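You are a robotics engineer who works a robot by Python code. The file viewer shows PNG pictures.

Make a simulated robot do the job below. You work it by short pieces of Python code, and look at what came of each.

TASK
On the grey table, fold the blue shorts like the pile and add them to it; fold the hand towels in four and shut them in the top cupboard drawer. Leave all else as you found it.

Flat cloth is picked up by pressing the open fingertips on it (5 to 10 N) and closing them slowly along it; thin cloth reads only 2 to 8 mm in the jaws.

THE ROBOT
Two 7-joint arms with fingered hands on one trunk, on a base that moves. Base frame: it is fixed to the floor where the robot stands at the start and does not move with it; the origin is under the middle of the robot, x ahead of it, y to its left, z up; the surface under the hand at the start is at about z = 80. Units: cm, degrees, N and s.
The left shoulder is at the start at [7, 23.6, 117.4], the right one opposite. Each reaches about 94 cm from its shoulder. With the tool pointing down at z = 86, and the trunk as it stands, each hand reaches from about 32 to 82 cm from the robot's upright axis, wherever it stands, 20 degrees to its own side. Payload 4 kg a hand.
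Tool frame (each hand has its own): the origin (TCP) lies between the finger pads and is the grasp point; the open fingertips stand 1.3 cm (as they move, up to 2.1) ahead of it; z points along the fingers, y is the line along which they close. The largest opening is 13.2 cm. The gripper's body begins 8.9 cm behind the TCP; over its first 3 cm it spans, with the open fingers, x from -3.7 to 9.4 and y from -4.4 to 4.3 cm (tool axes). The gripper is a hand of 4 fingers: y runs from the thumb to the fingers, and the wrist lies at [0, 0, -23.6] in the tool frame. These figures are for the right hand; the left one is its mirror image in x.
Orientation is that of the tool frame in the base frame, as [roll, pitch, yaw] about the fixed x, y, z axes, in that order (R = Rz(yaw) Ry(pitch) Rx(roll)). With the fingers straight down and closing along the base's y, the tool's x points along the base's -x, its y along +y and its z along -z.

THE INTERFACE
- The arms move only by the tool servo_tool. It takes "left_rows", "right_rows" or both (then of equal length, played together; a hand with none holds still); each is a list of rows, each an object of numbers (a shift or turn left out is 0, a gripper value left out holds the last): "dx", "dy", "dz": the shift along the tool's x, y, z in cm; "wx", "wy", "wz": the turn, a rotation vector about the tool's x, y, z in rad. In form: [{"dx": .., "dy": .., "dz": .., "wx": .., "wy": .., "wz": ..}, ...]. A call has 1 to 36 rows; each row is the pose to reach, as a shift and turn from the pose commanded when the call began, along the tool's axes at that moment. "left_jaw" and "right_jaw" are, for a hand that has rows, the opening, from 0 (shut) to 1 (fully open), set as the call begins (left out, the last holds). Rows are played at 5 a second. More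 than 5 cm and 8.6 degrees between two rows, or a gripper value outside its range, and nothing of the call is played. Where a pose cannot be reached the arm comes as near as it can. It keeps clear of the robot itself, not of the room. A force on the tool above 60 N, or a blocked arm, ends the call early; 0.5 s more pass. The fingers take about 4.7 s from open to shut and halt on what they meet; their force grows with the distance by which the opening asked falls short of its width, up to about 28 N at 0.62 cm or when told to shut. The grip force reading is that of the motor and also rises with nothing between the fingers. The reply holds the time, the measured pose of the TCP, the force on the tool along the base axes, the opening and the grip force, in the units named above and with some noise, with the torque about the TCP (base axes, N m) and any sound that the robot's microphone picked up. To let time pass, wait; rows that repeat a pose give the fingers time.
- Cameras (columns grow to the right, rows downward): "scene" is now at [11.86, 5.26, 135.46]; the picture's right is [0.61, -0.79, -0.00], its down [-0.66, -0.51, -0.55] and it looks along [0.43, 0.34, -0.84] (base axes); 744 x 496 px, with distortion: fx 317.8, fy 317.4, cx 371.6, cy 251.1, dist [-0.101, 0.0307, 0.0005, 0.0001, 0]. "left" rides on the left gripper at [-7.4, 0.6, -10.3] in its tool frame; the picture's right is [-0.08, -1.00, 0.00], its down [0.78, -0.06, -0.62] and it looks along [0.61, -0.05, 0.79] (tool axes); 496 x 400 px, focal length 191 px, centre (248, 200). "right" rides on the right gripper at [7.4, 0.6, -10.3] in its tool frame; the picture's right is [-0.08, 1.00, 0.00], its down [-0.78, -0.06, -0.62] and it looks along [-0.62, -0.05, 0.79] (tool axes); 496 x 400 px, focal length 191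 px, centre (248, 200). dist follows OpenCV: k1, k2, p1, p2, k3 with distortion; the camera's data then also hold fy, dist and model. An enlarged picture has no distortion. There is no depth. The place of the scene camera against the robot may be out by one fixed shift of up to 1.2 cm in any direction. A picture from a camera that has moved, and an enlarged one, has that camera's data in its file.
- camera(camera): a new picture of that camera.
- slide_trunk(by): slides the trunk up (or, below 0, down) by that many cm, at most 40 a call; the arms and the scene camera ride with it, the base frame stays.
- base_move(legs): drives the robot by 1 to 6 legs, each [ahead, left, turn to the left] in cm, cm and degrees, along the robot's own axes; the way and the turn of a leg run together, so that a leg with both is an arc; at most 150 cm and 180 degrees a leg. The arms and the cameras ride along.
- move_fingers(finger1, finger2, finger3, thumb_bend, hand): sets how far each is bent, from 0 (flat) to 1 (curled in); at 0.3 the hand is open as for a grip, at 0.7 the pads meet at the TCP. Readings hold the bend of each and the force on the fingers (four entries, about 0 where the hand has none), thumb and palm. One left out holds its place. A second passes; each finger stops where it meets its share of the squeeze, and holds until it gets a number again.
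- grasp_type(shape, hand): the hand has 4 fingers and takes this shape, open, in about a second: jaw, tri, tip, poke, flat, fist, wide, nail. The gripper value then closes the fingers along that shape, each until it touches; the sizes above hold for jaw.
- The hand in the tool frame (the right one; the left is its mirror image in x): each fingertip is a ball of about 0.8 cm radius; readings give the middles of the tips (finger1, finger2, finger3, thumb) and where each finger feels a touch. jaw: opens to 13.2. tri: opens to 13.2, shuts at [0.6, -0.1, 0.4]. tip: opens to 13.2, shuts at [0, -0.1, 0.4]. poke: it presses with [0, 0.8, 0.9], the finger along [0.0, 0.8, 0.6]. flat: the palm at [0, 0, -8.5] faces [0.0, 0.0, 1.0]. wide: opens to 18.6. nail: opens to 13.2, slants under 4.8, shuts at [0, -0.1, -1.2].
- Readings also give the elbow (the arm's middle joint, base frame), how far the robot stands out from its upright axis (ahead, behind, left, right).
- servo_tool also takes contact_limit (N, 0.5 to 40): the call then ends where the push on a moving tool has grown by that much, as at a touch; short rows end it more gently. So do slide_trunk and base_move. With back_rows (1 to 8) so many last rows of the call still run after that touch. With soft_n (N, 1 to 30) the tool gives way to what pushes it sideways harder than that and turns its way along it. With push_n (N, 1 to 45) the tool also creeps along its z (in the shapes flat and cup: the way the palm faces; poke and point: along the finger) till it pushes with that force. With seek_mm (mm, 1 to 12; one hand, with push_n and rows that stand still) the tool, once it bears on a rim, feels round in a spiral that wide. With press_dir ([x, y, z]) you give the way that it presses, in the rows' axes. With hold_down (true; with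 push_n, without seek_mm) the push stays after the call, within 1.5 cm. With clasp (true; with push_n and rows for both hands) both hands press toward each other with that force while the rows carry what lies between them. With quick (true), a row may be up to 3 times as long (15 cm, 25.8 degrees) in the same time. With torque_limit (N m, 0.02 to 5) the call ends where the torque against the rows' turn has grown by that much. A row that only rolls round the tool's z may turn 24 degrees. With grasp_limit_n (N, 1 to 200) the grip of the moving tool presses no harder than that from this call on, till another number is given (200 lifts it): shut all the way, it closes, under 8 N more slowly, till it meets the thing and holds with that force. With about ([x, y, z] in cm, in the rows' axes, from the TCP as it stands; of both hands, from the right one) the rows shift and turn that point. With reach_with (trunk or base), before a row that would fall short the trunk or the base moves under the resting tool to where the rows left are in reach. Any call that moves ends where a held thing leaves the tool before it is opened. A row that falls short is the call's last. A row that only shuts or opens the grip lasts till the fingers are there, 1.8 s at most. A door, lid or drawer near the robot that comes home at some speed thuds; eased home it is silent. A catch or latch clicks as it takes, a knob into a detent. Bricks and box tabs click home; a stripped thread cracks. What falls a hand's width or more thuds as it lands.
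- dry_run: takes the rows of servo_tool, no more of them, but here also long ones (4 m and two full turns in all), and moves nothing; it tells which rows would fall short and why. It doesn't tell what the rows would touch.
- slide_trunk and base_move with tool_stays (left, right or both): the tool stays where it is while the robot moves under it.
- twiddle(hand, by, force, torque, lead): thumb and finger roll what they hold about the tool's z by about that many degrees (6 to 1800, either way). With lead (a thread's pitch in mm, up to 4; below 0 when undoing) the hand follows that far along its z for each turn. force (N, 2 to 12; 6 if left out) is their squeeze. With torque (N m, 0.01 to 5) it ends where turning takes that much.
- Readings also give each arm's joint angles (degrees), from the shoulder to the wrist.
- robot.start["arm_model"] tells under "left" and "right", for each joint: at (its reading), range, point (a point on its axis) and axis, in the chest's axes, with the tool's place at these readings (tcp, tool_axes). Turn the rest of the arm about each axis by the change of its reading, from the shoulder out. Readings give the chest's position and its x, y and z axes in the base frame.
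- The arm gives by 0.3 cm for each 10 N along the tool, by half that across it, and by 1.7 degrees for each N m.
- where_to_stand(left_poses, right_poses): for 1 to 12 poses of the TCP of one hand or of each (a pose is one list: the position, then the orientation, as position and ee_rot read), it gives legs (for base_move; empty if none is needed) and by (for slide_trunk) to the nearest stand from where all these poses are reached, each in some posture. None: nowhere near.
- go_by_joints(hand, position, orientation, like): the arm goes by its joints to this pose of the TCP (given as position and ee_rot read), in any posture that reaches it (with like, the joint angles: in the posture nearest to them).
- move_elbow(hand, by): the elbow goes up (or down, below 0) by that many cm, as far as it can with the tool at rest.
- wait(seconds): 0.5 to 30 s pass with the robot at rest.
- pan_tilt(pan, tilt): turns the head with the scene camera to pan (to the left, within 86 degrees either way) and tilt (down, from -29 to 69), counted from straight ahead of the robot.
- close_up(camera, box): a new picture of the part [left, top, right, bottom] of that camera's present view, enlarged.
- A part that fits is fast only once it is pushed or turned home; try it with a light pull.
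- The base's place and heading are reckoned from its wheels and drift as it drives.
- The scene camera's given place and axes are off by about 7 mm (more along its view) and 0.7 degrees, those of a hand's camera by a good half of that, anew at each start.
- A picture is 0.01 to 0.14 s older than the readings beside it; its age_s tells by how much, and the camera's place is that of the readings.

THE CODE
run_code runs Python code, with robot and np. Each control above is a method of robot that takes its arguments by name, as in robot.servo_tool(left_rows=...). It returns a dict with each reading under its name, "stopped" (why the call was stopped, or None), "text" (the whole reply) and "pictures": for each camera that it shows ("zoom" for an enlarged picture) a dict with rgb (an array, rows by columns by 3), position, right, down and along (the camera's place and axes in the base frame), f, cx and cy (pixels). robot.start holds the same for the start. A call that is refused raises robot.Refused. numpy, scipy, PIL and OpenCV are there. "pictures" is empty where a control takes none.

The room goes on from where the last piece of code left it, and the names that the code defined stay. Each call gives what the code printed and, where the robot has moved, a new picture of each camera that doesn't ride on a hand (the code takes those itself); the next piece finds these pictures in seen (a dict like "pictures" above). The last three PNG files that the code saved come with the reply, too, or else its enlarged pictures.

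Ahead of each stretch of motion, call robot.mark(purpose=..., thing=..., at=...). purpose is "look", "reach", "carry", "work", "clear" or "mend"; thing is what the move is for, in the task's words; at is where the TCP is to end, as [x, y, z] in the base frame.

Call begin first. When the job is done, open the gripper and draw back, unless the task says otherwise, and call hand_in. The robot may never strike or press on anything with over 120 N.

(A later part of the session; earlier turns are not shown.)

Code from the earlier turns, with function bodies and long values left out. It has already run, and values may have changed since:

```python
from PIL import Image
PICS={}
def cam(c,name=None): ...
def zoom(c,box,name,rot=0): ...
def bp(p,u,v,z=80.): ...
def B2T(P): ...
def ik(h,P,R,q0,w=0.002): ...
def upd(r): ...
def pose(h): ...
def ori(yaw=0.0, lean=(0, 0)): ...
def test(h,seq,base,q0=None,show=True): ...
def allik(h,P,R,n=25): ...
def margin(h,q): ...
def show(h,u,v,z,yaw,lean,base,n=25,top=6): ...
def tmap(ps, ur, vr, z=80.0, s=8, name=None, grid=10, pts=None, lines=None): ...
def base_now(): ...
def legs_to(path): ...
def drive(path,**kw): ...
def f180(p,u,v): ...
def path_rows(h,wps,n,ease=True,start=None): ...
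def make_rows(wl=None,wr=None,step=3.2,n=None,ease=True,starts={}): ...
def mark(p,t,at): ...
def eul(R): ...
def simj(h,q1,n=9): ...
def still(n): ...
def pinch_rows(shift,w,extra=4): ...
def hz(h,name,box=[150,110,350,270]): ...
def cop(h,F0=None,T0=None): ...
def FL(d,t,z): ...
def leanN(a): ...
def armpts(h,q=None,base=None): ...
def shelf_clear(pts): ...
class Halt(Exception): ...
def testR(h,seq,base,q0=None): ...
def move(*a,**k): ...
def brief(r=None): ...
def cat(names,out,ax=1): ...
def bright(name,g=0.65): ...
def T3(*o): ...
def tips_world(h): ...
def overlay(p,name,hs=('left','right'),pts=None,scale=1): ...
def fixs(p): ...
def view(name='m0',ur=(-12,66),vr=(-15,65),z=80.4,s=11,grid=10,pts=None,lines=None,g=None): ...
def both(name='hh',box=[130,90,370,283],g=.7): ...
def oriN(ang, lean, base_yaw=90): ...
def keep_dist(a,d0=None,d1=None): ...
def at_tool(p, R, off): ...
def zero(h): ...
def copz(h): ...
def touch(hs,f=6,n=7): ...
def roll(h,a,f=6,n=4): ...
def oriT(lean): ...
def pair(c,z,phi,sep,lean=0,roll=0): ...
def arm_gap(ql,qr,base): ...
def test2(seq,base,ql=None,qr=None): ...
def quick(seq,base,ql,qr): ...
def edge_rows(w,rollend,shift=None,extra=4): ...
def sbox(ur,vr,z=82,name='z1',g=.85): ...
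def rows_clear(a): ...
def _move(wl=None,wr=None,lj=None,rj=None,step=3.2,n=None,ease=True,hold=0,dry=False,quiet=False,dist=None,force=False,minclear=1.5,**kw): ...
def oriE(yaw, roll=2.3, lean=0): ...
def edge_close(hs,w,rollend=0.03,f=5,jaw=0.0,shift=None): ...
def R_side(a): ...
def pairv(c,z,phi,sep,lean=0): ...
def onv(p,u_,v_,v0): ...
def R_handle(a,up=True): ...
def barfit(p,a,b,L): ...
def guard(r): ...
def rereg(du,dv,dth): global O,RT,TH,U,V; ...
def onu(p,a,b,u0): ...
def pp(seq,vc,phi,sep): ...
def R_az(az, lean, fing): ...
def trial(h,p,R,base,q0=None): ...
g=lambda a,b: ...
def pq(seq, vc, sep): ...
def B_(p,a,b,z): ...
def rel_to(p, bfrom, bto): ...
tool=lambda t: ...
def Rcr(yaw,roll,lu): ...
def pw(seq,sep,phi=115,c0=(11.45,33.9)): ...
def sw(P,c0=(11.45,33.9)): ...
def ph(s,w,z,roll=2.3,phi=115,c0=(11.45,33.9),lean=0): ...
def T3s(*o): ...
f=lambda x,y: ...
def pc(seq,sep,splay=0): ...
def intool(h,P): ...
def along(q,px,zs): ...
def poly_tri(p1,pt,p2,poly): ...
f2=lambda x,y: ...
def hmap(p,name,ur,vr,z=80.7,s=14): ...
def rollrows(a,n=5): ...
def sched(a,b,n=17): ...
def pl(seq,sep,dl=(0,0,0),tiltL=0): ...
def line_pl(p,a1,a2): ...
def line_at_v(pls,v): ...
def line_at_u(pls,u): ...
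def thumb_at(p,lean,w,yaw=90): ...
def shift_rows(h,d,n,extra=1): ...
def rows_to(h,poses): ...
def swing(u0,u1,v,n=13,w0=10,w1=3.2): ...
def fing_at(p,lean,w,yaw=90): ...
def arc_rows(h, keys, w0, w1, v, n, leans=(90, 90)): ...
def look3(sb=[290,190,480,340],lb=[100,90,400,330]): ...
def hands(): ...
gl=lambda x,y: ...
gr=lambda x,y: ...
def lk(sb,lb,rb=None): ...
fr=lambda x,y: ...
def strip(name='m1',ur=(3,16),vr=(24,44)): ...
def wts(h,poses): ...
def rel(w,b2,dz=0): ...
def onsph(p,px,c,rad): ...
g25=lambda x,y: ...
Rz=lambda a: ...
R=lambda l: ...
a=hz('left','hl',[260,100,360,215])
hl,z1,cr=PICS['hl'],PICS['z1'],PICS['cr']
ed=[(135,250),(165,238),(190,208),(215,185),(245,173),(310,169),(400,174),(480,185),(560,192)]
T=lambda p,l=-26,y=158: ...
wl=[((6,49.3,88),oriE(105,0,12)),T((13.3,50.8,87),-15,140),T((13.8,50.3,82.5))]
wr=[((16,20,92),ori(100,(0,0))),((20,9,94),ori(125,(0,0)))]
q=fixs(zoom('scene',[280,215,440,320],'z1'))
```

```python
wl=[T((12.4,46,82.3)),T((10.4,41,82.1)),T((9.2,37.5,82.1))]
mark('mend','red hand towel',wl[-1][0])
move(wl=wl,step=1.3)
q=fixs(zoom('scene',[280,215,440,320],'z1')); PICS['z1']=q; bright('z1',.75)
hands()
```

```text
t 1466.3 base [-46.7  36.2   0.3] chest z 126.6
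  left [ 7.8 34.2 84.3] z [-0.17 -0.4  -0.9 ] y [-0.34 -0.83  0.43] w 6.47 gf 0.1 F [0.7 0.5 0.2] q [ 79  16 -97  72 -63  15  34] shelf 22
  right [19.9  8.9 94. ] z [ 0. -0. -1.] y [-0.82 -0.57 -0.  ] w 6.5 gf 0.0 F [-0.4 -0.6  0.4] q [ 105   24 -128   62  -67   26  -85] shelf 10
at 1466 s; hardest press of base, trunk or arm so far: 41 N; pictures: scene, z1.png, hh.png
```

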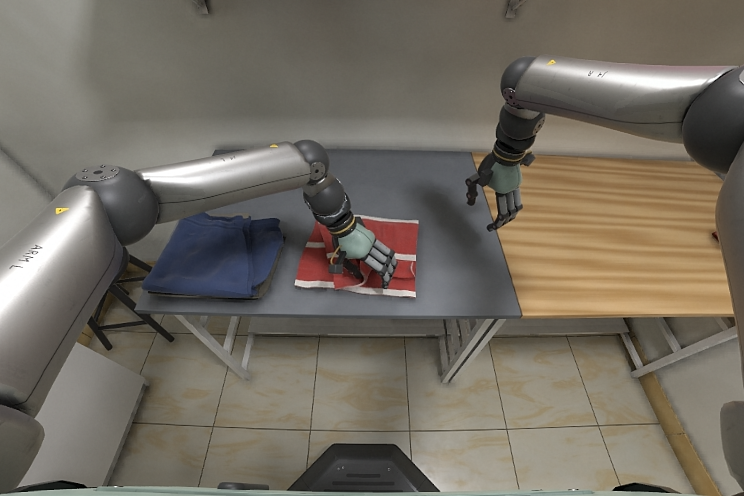

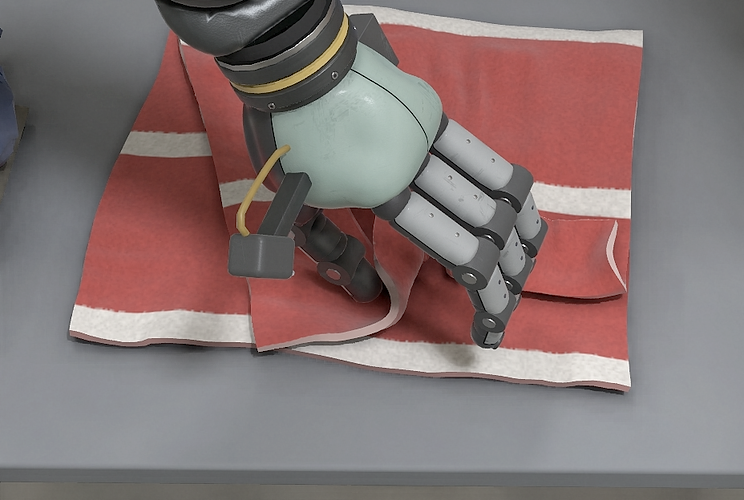

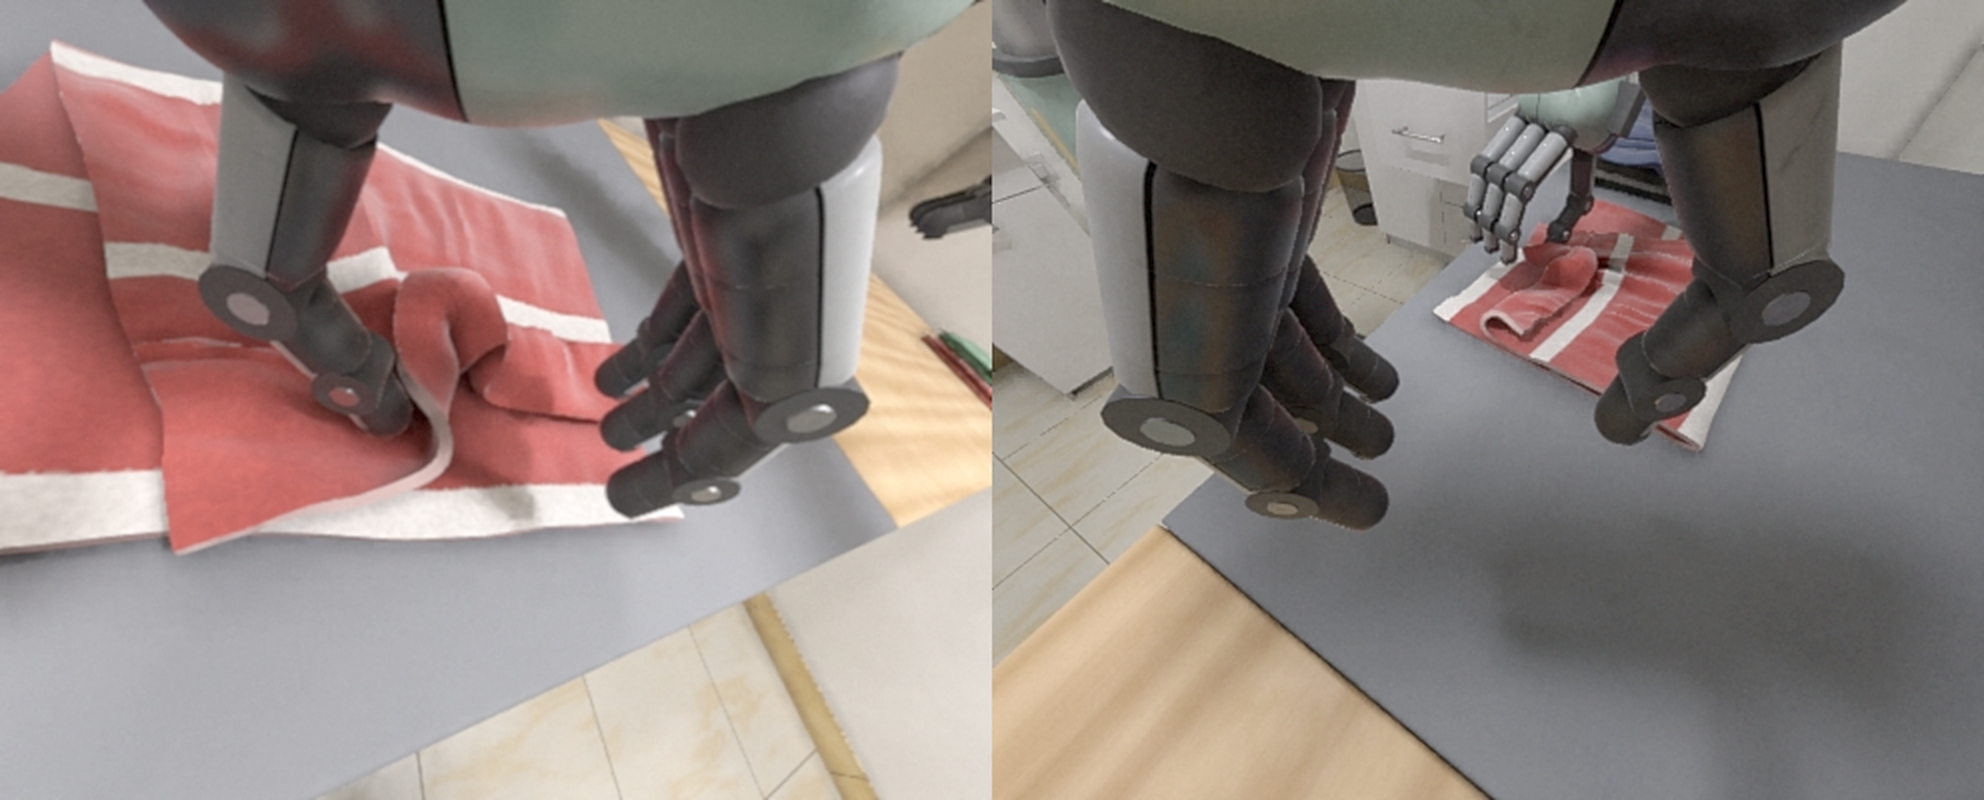

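```python
zero('left')
mark('mend','red hand towel',(10.9,43,83.9))
r=guard(upd(robot.servo_tool(left_rows=still(6),push_n=2.5))); brief(r)
r=guard(upd(robot.servo_tool(left_rows=shift_rows('left',(3.0,8.3,0),11,1),push_n=2.5))); brief(r)
view('m0',ur=(-2,40),vr=(16,60),s=19,grid=5,g=.7,z=80.8)
hands()
```

```text
t 1467.8 base [-46.7  36.2   0.3] chest z 126.6
  left [ 7.7 34.1 84. ] z [-0.17 -0.4  -0.9 ] y [-0.34 -0.83  0.43] w 6.53 gf 0.1 F [0.3 0.8 1.9] q [ 79  16 -97  72 -63  15  34] shelf 22
  right [19.9  8.9 94. ] z [ 0. -0. -1.] y [-0.82 -0.57 -0.  ] w 6.5 gf 0.1 F [-0.4 -0.6  0.3] q [ 105   24 -128   62  -67   26  -85] shelf 10
t 1470.7 base [-46.8  36.2   0.3] chest z 126.6
  left [10.3 40.9 83.5] z [-0.17 -0.41 -0.9 ] y [-0.35 -0.83  0.44] w 6.37 gf 0.1 F [ -5.4 -14.2  18. ] q [ 80  22 -99  68 -63  20  25] shelf 21
  right [19.8  8.8 94. ] z [ 0.  0. -1.] y [-0.82 -0.57 -0.  ] w 6.5 gf 0.1 F [-0.5 -0.6  0.3] q [ 105   24 -128   62  -67   26  -86] shelf 10
at 1471 s; hardest press of base, trunk or arm so far: 41 N; pictures: scene, m0.png, hh.png
```

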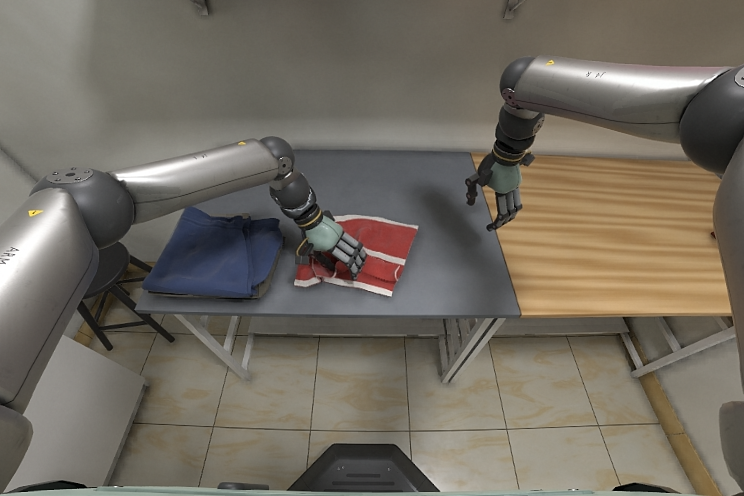

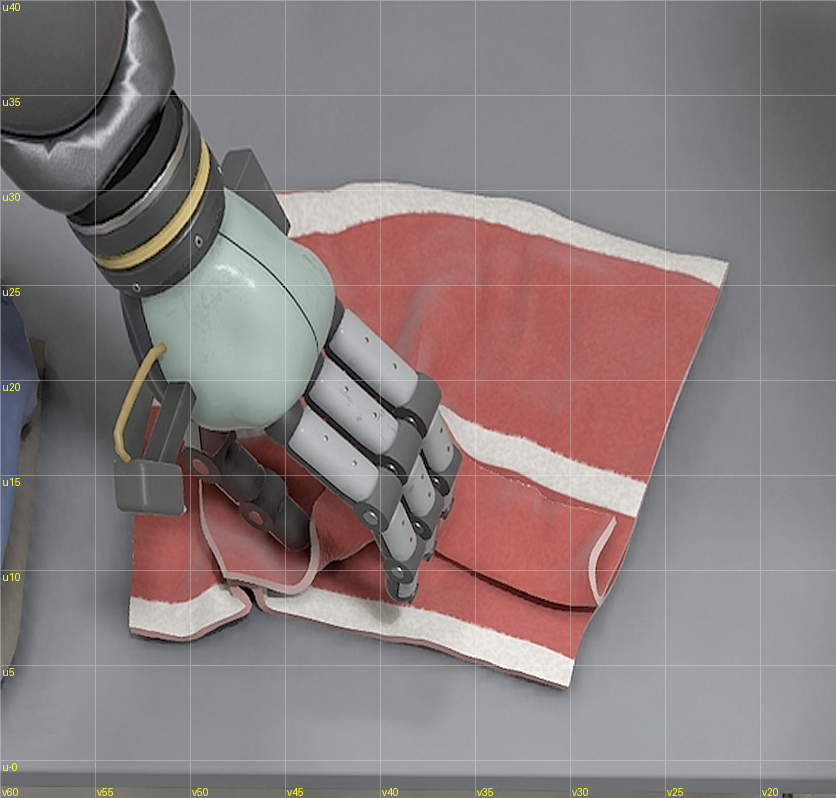

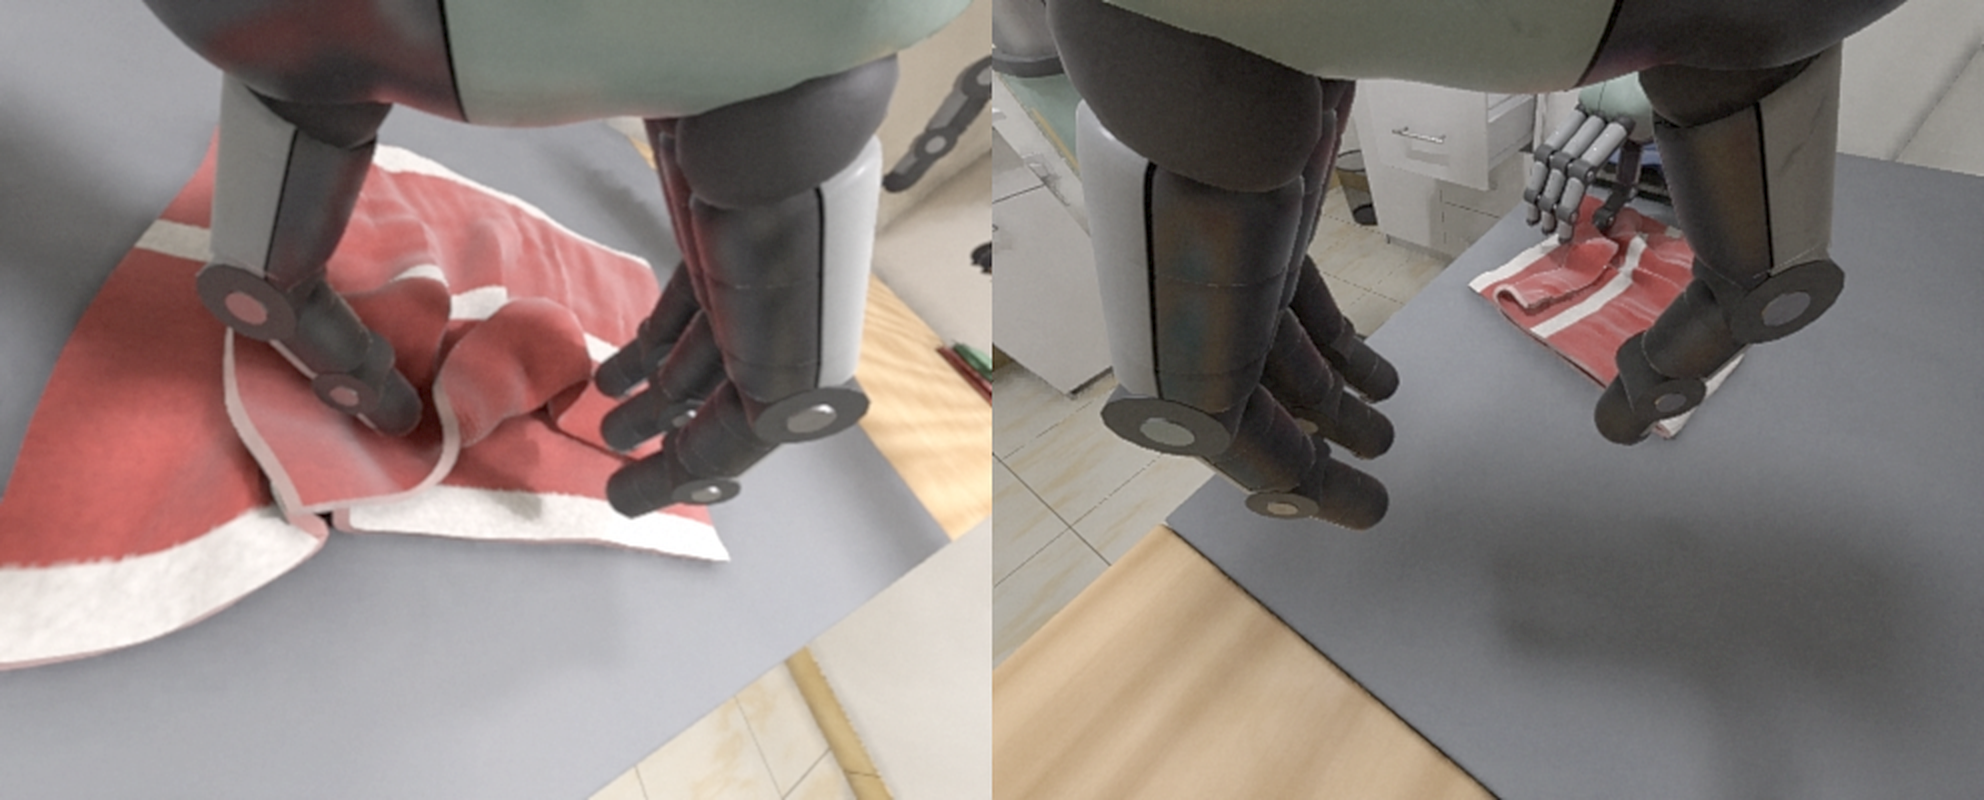

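```python
mark('mend','red hand towel',(9,46,92))
move(wl=[((10.3,41.8,87),oriE(156,0,-24)),((9.5,46,92),oriE(135,0,-12))],step=2.0)
view('m0',ur=(-2,40),vr=(16,60),s=19,grid=5,g=.7,z=80.8)
hands()
```

```text
t 1473.4 base [-46.7  36.2   0.3] chest z 126.5
  left [ 9.6 46.8 91.2] z [-0.15 -0.14 -0.98] y [-0.68 -0.7   0.21] w 6.6 gf 0.1 F [-0.2 -0.6 -0.5] q [  97   22 -111   79  -71   21   14] shelf 17
  right [19.9  8.9 94. ] z [ 0. -0. -1.] y [-0.82 -0.57 -0.  ] w 6.5 gf 0.1 F [-0.4 -0.5  0.3] q [ 105   24 -128   62  -67   26  -85] shelf 10
at 1473 s; hardest press of base, trunk or arm so far: 41 N; pictures: scene, m0.png, hh.png
```

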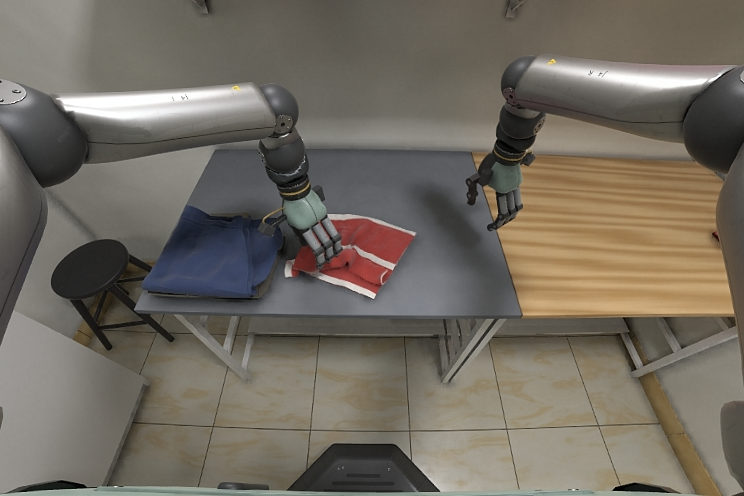

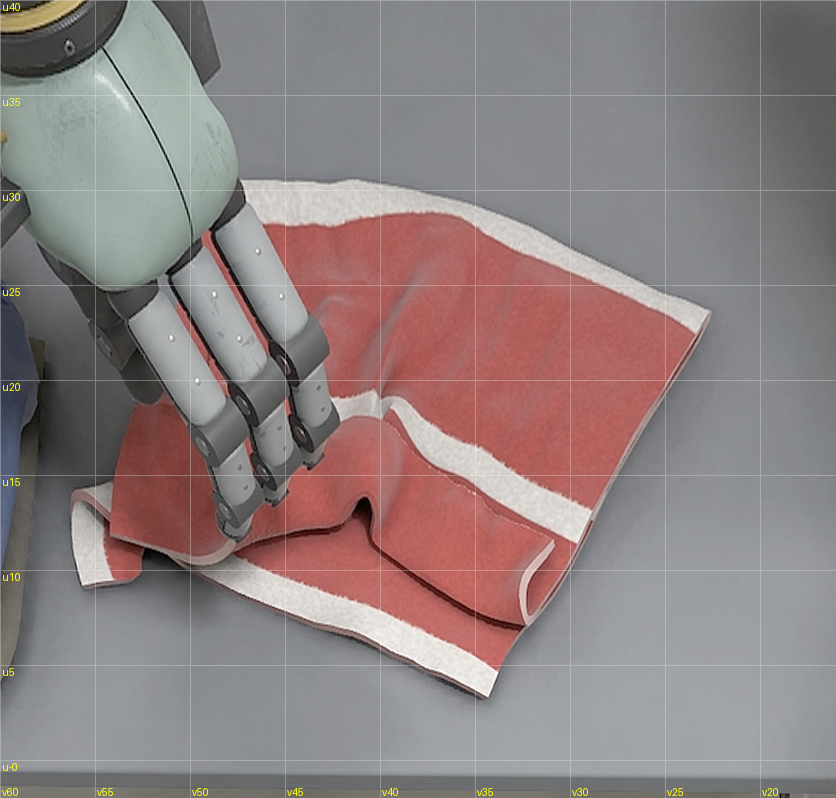

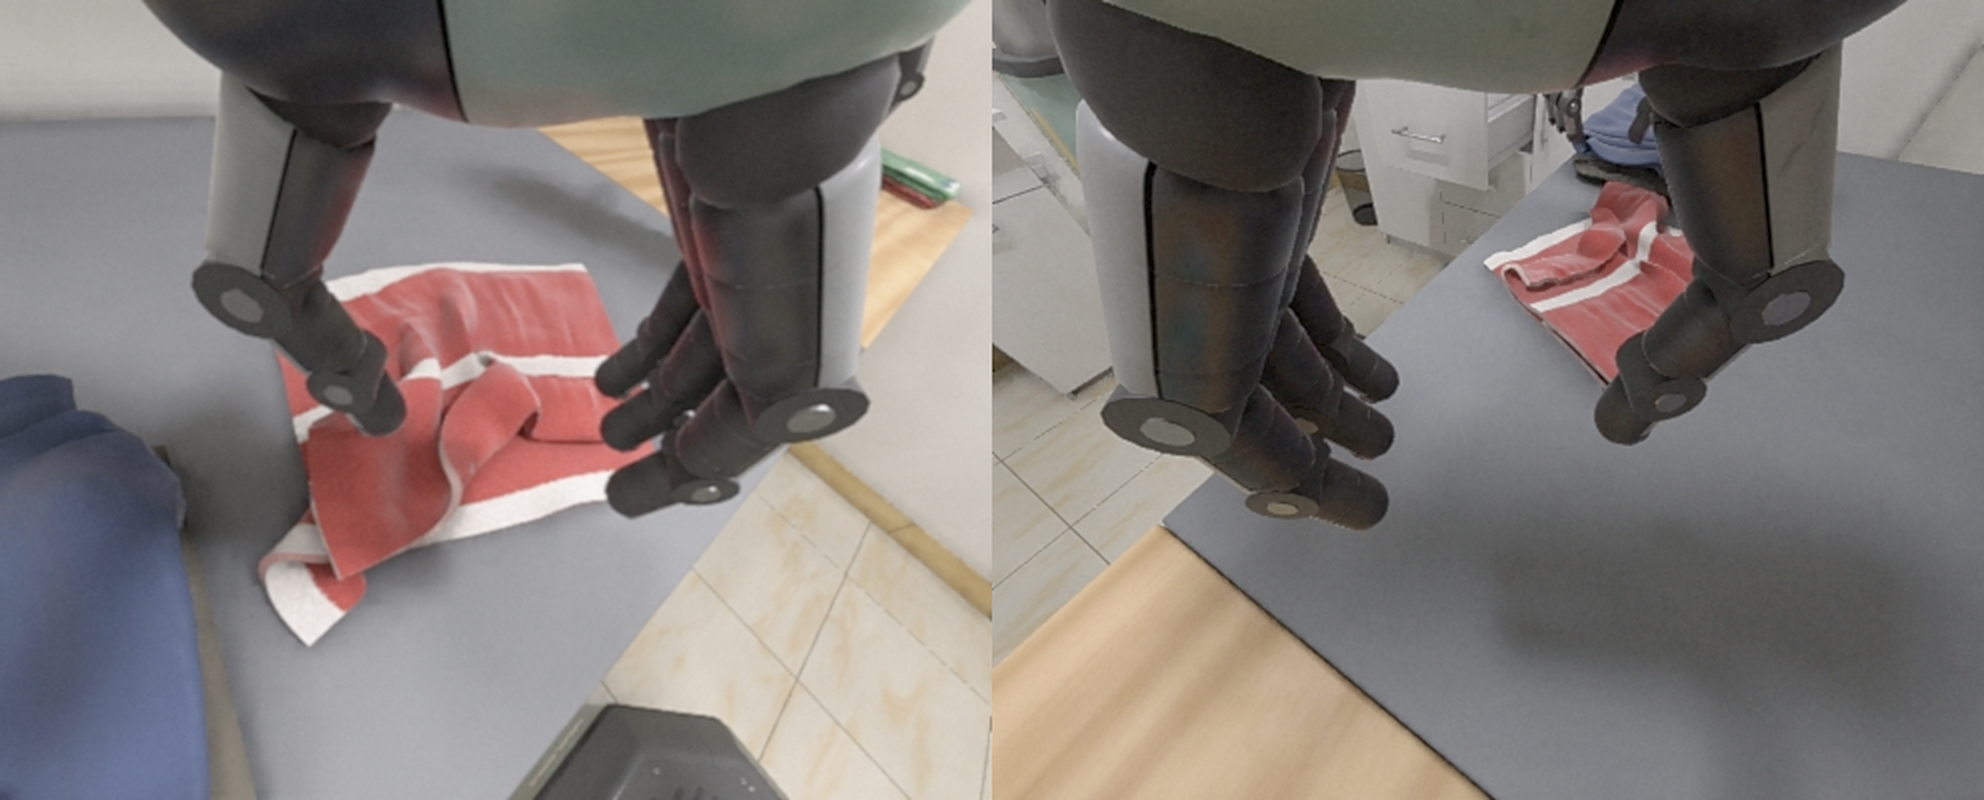

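```python
q=fixs(zoom('scene',[275,235,365,295],'z1')); PICS['z1']=q; bright('z1',.75)
a=hz('left','hl',[225,65,385,225]); Image.fromarray(a).resize((1240,1000),Image.LANCZOS).save('hl.png'); bright('hl',.85)
b=hz('right','hr',[150,235,255,320]); Image.fromarray(b).resize((992,800),Image.LANCZOS).save('hr.png'); bright('hr',.75)
```

```text
at 1473 s; hardest press of base, trunk or arm so far: 41 N; pictures: z1.png, hl.png, hr.png
```

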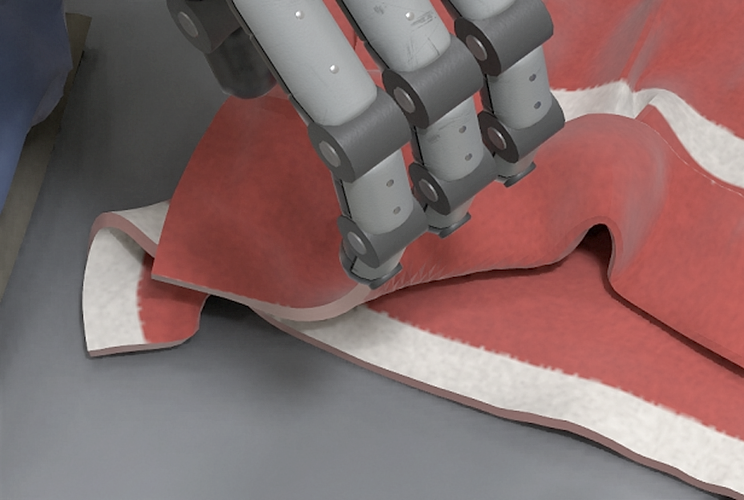

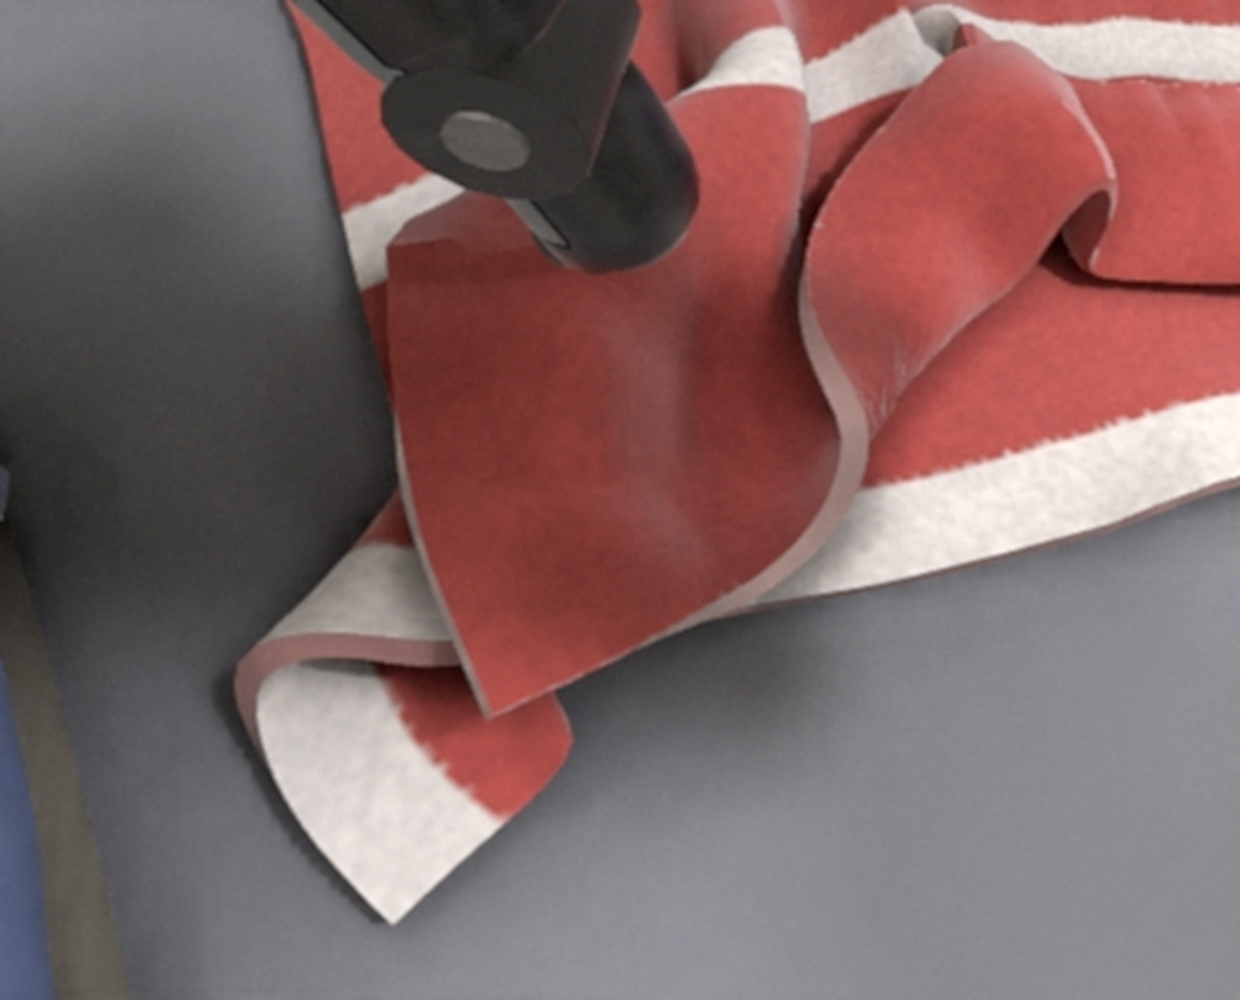

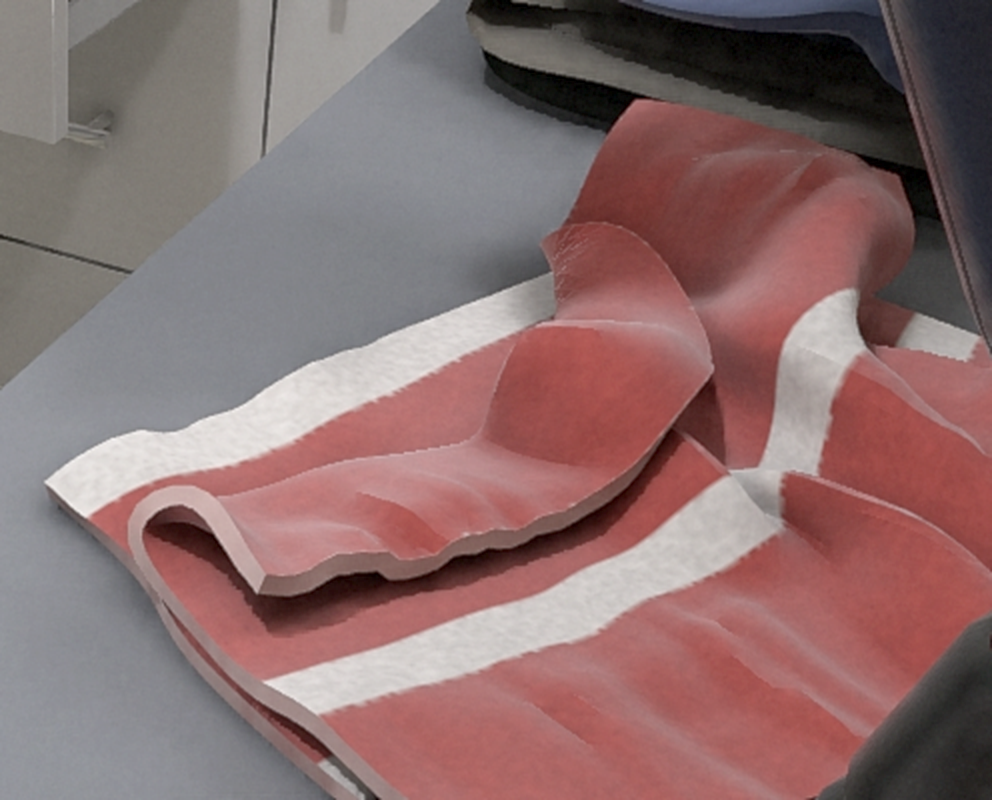

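```python
hl,hr,z1=PICS['hl'],PICS['hr'],PICS['z1']
g2=lambda x,y:g(x/2,y/2)
print('corner',T3((z1,153,277),(hl,*g25(490,713)),(hr,*g2(637,100))))
print('long',T3((z1,228,100),(hl,*g25(390,245)),(hr,*g2(903,177))))
ed=[(153,277),(230,295),(290,315),(330,312),(365,293),(400,250)]
for q in [(612,135),(590,175),(570,215),(548,240)]: print('E',q,poly_tri(hr,g2(*q),z1,ed))
ed2=[(490,713),(640,648),(760,585),(830,520),(852,440),(820,360),(803,290),(820,220),(900,100),(960,45)]
for q in [(230,295),(290,315),(330,312),(365,293)]: print('E2',q,poly_tri(z1,q,hl,[g25(*x) for x in ed2]))
for q in [(600,225),(660,260),(700,320),(712,370)]: print('E3',q,poly_tri(hr,g2(*q),hl,[g25(*x) for x in ed2]))
print('white corner',T3((z1,88,353),(hl,*g25(393,922))),'arch',T3((z1,100,218),(hl,*g25(245,660))))
z2=fixs(zoom('scene',[340,240,420,305],'z2')); bright('z2',.75)
```

```text
corner (array([10.4, 53.3, 83.5]), array([0.4, 0.6, 0.9]))
long (array([17.4, 51.7, 83.5]), array([0.9, 0.8, 1.1]))
E (612, 135) (array([10.6, 53.6, 82.7]), 0.1, array([153., 277.]))
E (590, 175) (array([10.6, 52.7, 82.1]), 0.01, array([188., 285.]))
E (570, 215) (array([10.6, 51.5, 81.5]), 0.01, array([233., 296.]))
E (548, 240) (array([10.4, 50.5, 81.2]), 0.01, array([268., 308.]))
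E2 (230, 295) (array([ 9.5, 51.1, 83.2]), 0.01, array([244., 138.]))
E2 (290, 315) (array([ 9.5, 49.5, 82.1]), 0.0, array([207., 157.]))
E2 (330, 312) (array([ 9.5, 48.3, 82.4]), 0.0, array([179., 176.]))
E2 (365, 293) (array([ 9.7, 47.3, 82.9]), 0.01, array([160., 202.]))
E3 (600, 225) (array([12.9, 45.8, 84.1]), 0.0, array([172., 292.]))
E3 (660, 260) (array([14.8, 42.8, 85. ]), 0.31, array([134., 360.]))
E3 (700, 320) (array([15.7, 42.3, 84. ]), 0.69, array([135., 359.]))
E3 (712, 370) (array([16.2, 41.8, 83.2]), 0.79, array([135., 359.]))
white corner (array([ 8.7, 55.2, 81.5]), array([0.2, 0.2])) arch (array([12.2, 55.1, 83.3]), array([0.1, 0.1]))
at 1473 s; hardest press of base, trunk or arm so far: 41 N; pictures: z2.png
```

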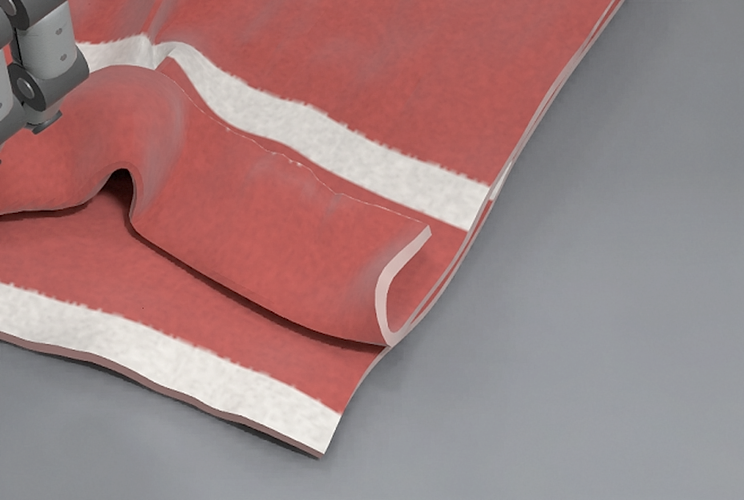

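```python
z2=PICS['z2']=fixs(PICS['z2'])
print('corner',T3((z2,428,233),(hr,*g2(262,580))))
ed=[(428,228),(370,205),(310,170),(250,140),(205,110),(180,85)]
for q in [(330,562),(410,560),(500,532),(600,487)]: print(q,poly_tri(hr,g2(*q),z2,ed))
rim=[(428,233),(400,255),(383,285),(382,320),(390,343)]
for q in [(215,510),(185,494),(145,510),(137,550)]: print('rim',q,poly_tri(hr,g2(*q),z2,rim))
print('stripe',T3((z2,478,208),(hr,*g2(297,697))),'white corner',T3((z2,322,455),(hr,*g2(48,485))))
for q in [(388,345),(300,320),(220,280),(135,228)]: print('nose',B2T(bp(z2,*q,z=81.3)).round(1))
```

```text
corner (array([10.9, 31.3, 82.1]), array([0.5, 0.5]))
(330, 562) (array([12. , 33.4, 82. ]), 0.0, array([350., 193.]))
(410, 560) (array([13.2, 34.8, 81.6]), 0.0, array([305., 167.]))
(500, 532) (array([14.5, 36.8, 81.6]), 0.01, array([244., 136.]))
(600, 487) (array([15.9, 38.7, 82.1]), 0.01, array([186.,  91.]))
rim (215, 510) (array([ 9.8, 31.3, 83.5]), 0.4, array([428., 233.]))
rim (185, 494) (array([ 9. , 32.1, 83.2]), 0.2, array([400., 255.]))
rim (145, 510) (array([ 8.1, 32.5, 82.4]), 0.0, array([383., 289.]))
rim (137, 550) (array([ 7.9, 32.4, 81.4]), 0.0, array([382., 311.]))
stripe (array([12.6, 29.6, 81. ]), array([0.6, 0.6])) white corner (array([ 3.9, 34.6, 80.3]), array([0.5, 0.5]))
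nose [ 6.8 32.3 81.3]
nose [ 7.7 35.  81.3]
nose [ 9.1 37.5 81.3]
nose [11.1 40.2 81.3]
at 1473 s; hardest press of base, trunk or arm so far: 41 N; pictures: none, as the robot has not moved
```

```python
wl=[((6,50,95),ori(112,(-4,-30))),((3,52,98),R_az(-90,55,-90))]
wr=[((13,26,91),ori(85,(0,0))),((10.2,35,85.5),oriE(62,2))]
mark('mend','red hand towel',(10.2,35,82.3))
move(wl=wl,wr=wr,step=2.4,rj=0.45)
print(B2T(pose('left')[0]),B2T(pose('right')[0]))
cr=cam('right'); PICS['cr']=cr
tmap([cr],(0,22),(25,47),z=81.6,s=32,name='ma',grid=1); bright('ma',.8)
hands()
```

```text
t 1478.5 base [-46.7  36.2   0.3] chest z 126.6
  left [ 3. 52. 98.] z [-0.   -0.82 -0.57] y [-1.  0.  0.] w 6.6 gf 0.1 F [ 1.1  0.4 -0.8] q [  88   66 -104  106  -35   35  -39] shelf 30
  right [10.2 35.  85.5] z [ 0.03 -0.02 -1.  ] y [-0.88  0.46 -0.03] w 5.94 gf 0.0 F [-0.4 -0.5  0.5] q [  91    6 -110   74  -71    4    7] shelf 22
[ 3.04478686 52.03999149 97.99      ] [10.15472092 35.02535551 85.51      ]
at 1478 s; hardest press of base, trunk or arm so far: 41 N; pictures: scene, ma.png, hh.png
```

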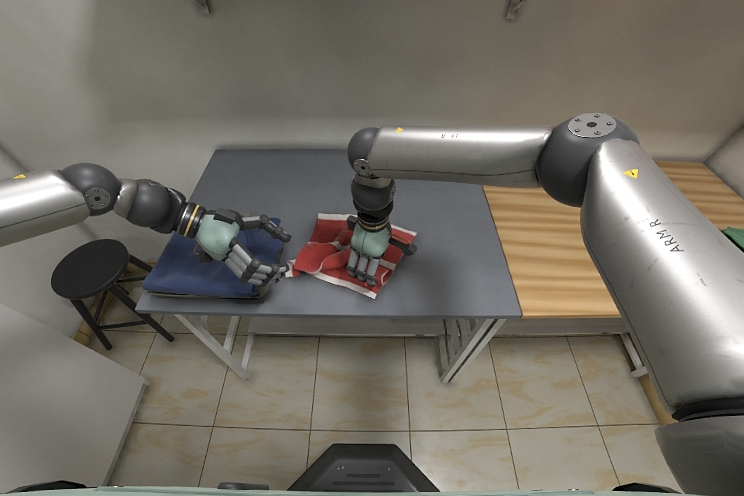

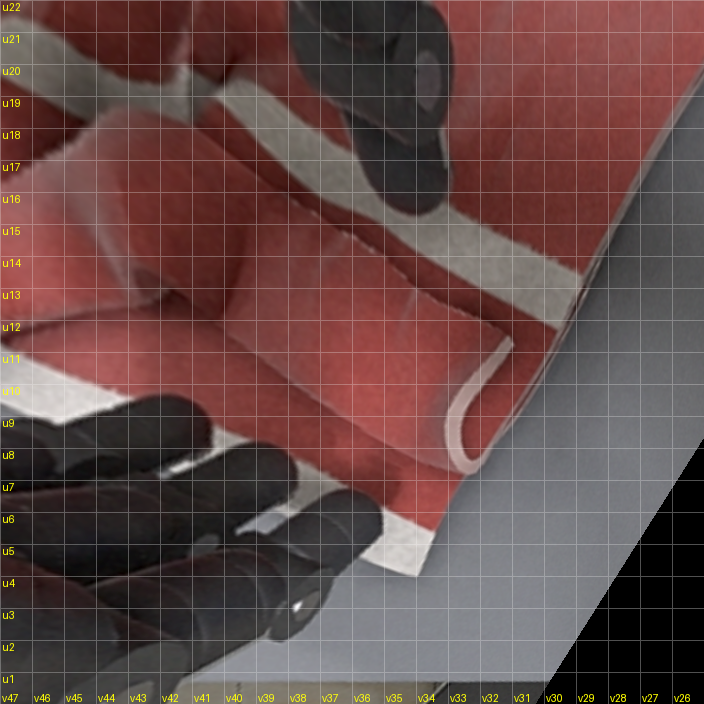

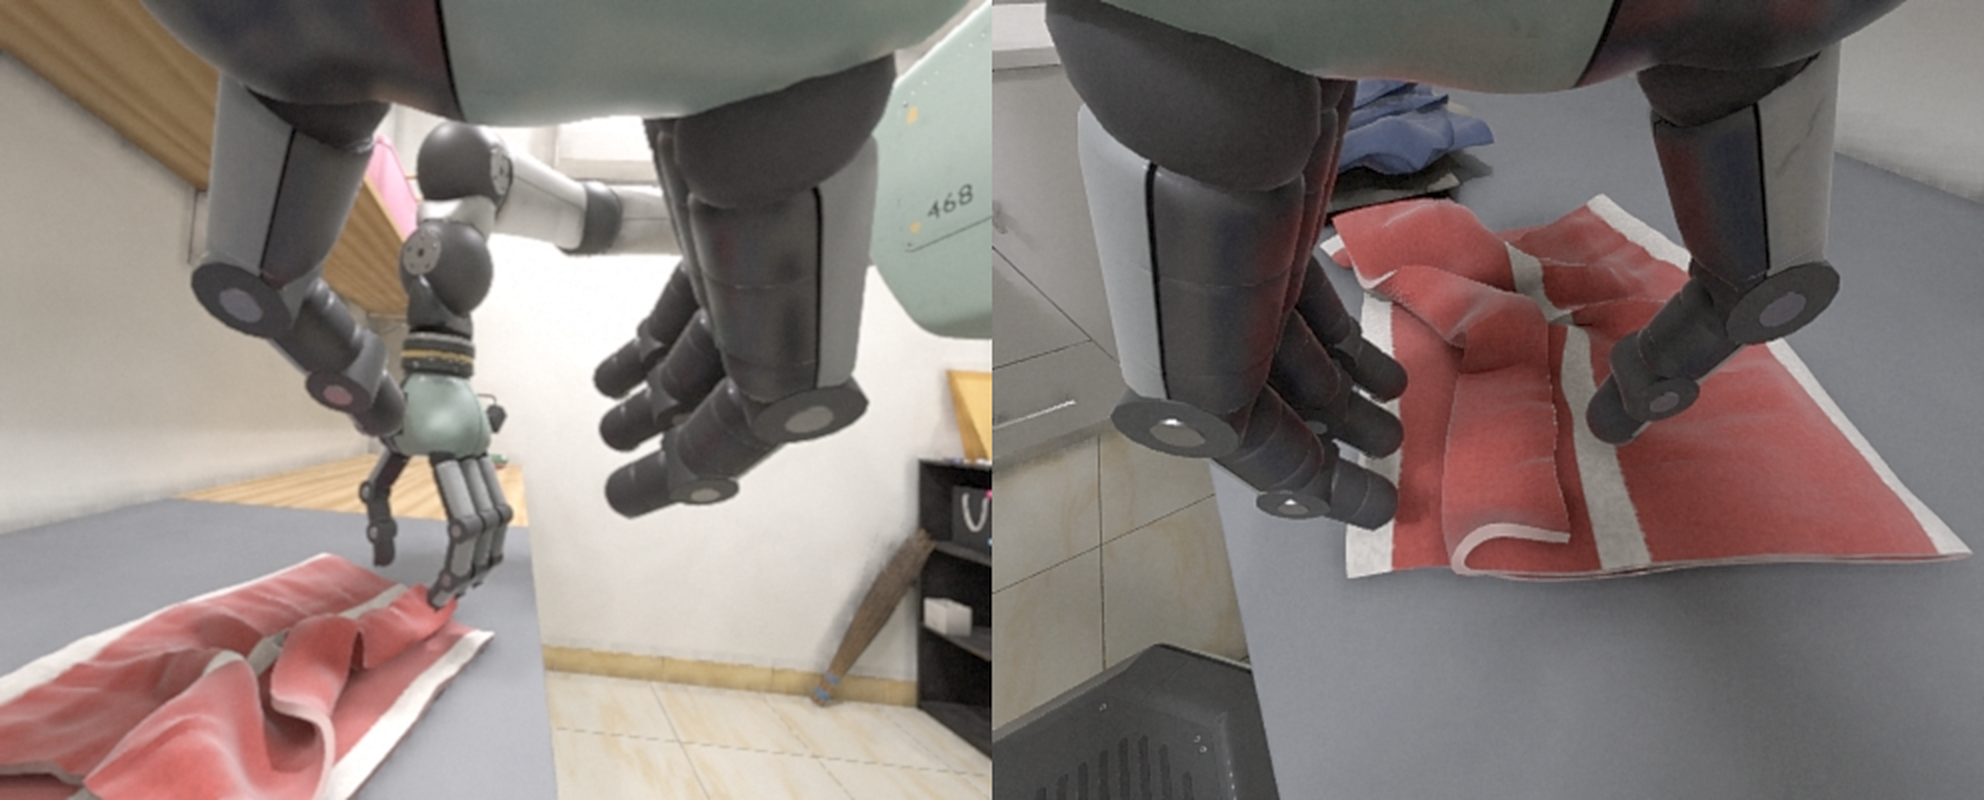

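```python
w=[thumb_at((14.1,33.9,83.6),-15,3.5,yaw=60),thumb_at((14.0,34.0,81.55),-20,3.5,yaw=60)]
print(np.round(w[1][0],1))
mark('mend','red hand towel',w[1][0])
move(wr=w,step=1.0,rj=0.265)
both('hh',box=[120,100,380,310])
a=hz('right','hr',[150,100,340,253]); Image.fromarray(a).resize((992,800),Image.LANCZOS).save('hr.png'); bright('hr',.7)
b=hz('left','hl',[230,60,350,157]); Image.fromarray(b).resize((992,800),Image.LANCZOS).save('hl.png'); bright('hl',.8)
```

```text
[11.9 35.2 82.8]
t 1482.5 base [-46.7  36.2   0.3] chest z 126.6
  left [ 3.  52.1 98. ] z [-0.   -0.82 -0.57] y [-1.  0.  0.] w 6.6 gf 0.0 F [ 1.   0.6 -0.6] q [  88   66 -104  106  -35   35  -39] shelf 30
  right [12.  35.2 82.9] z [-0.29  0.17 -0.94] y [-0.82  0.47  0.34] w 3.56 gf 0.1 F [-0.3 -0.2  0.7] q [  85   -6 -124   36  -70   43  -14] shelf 19
at 1482 s; hardest press of base, trunk or arm so far: 41 N; pictures: scene, hh.png, hr.png, hl.png
```

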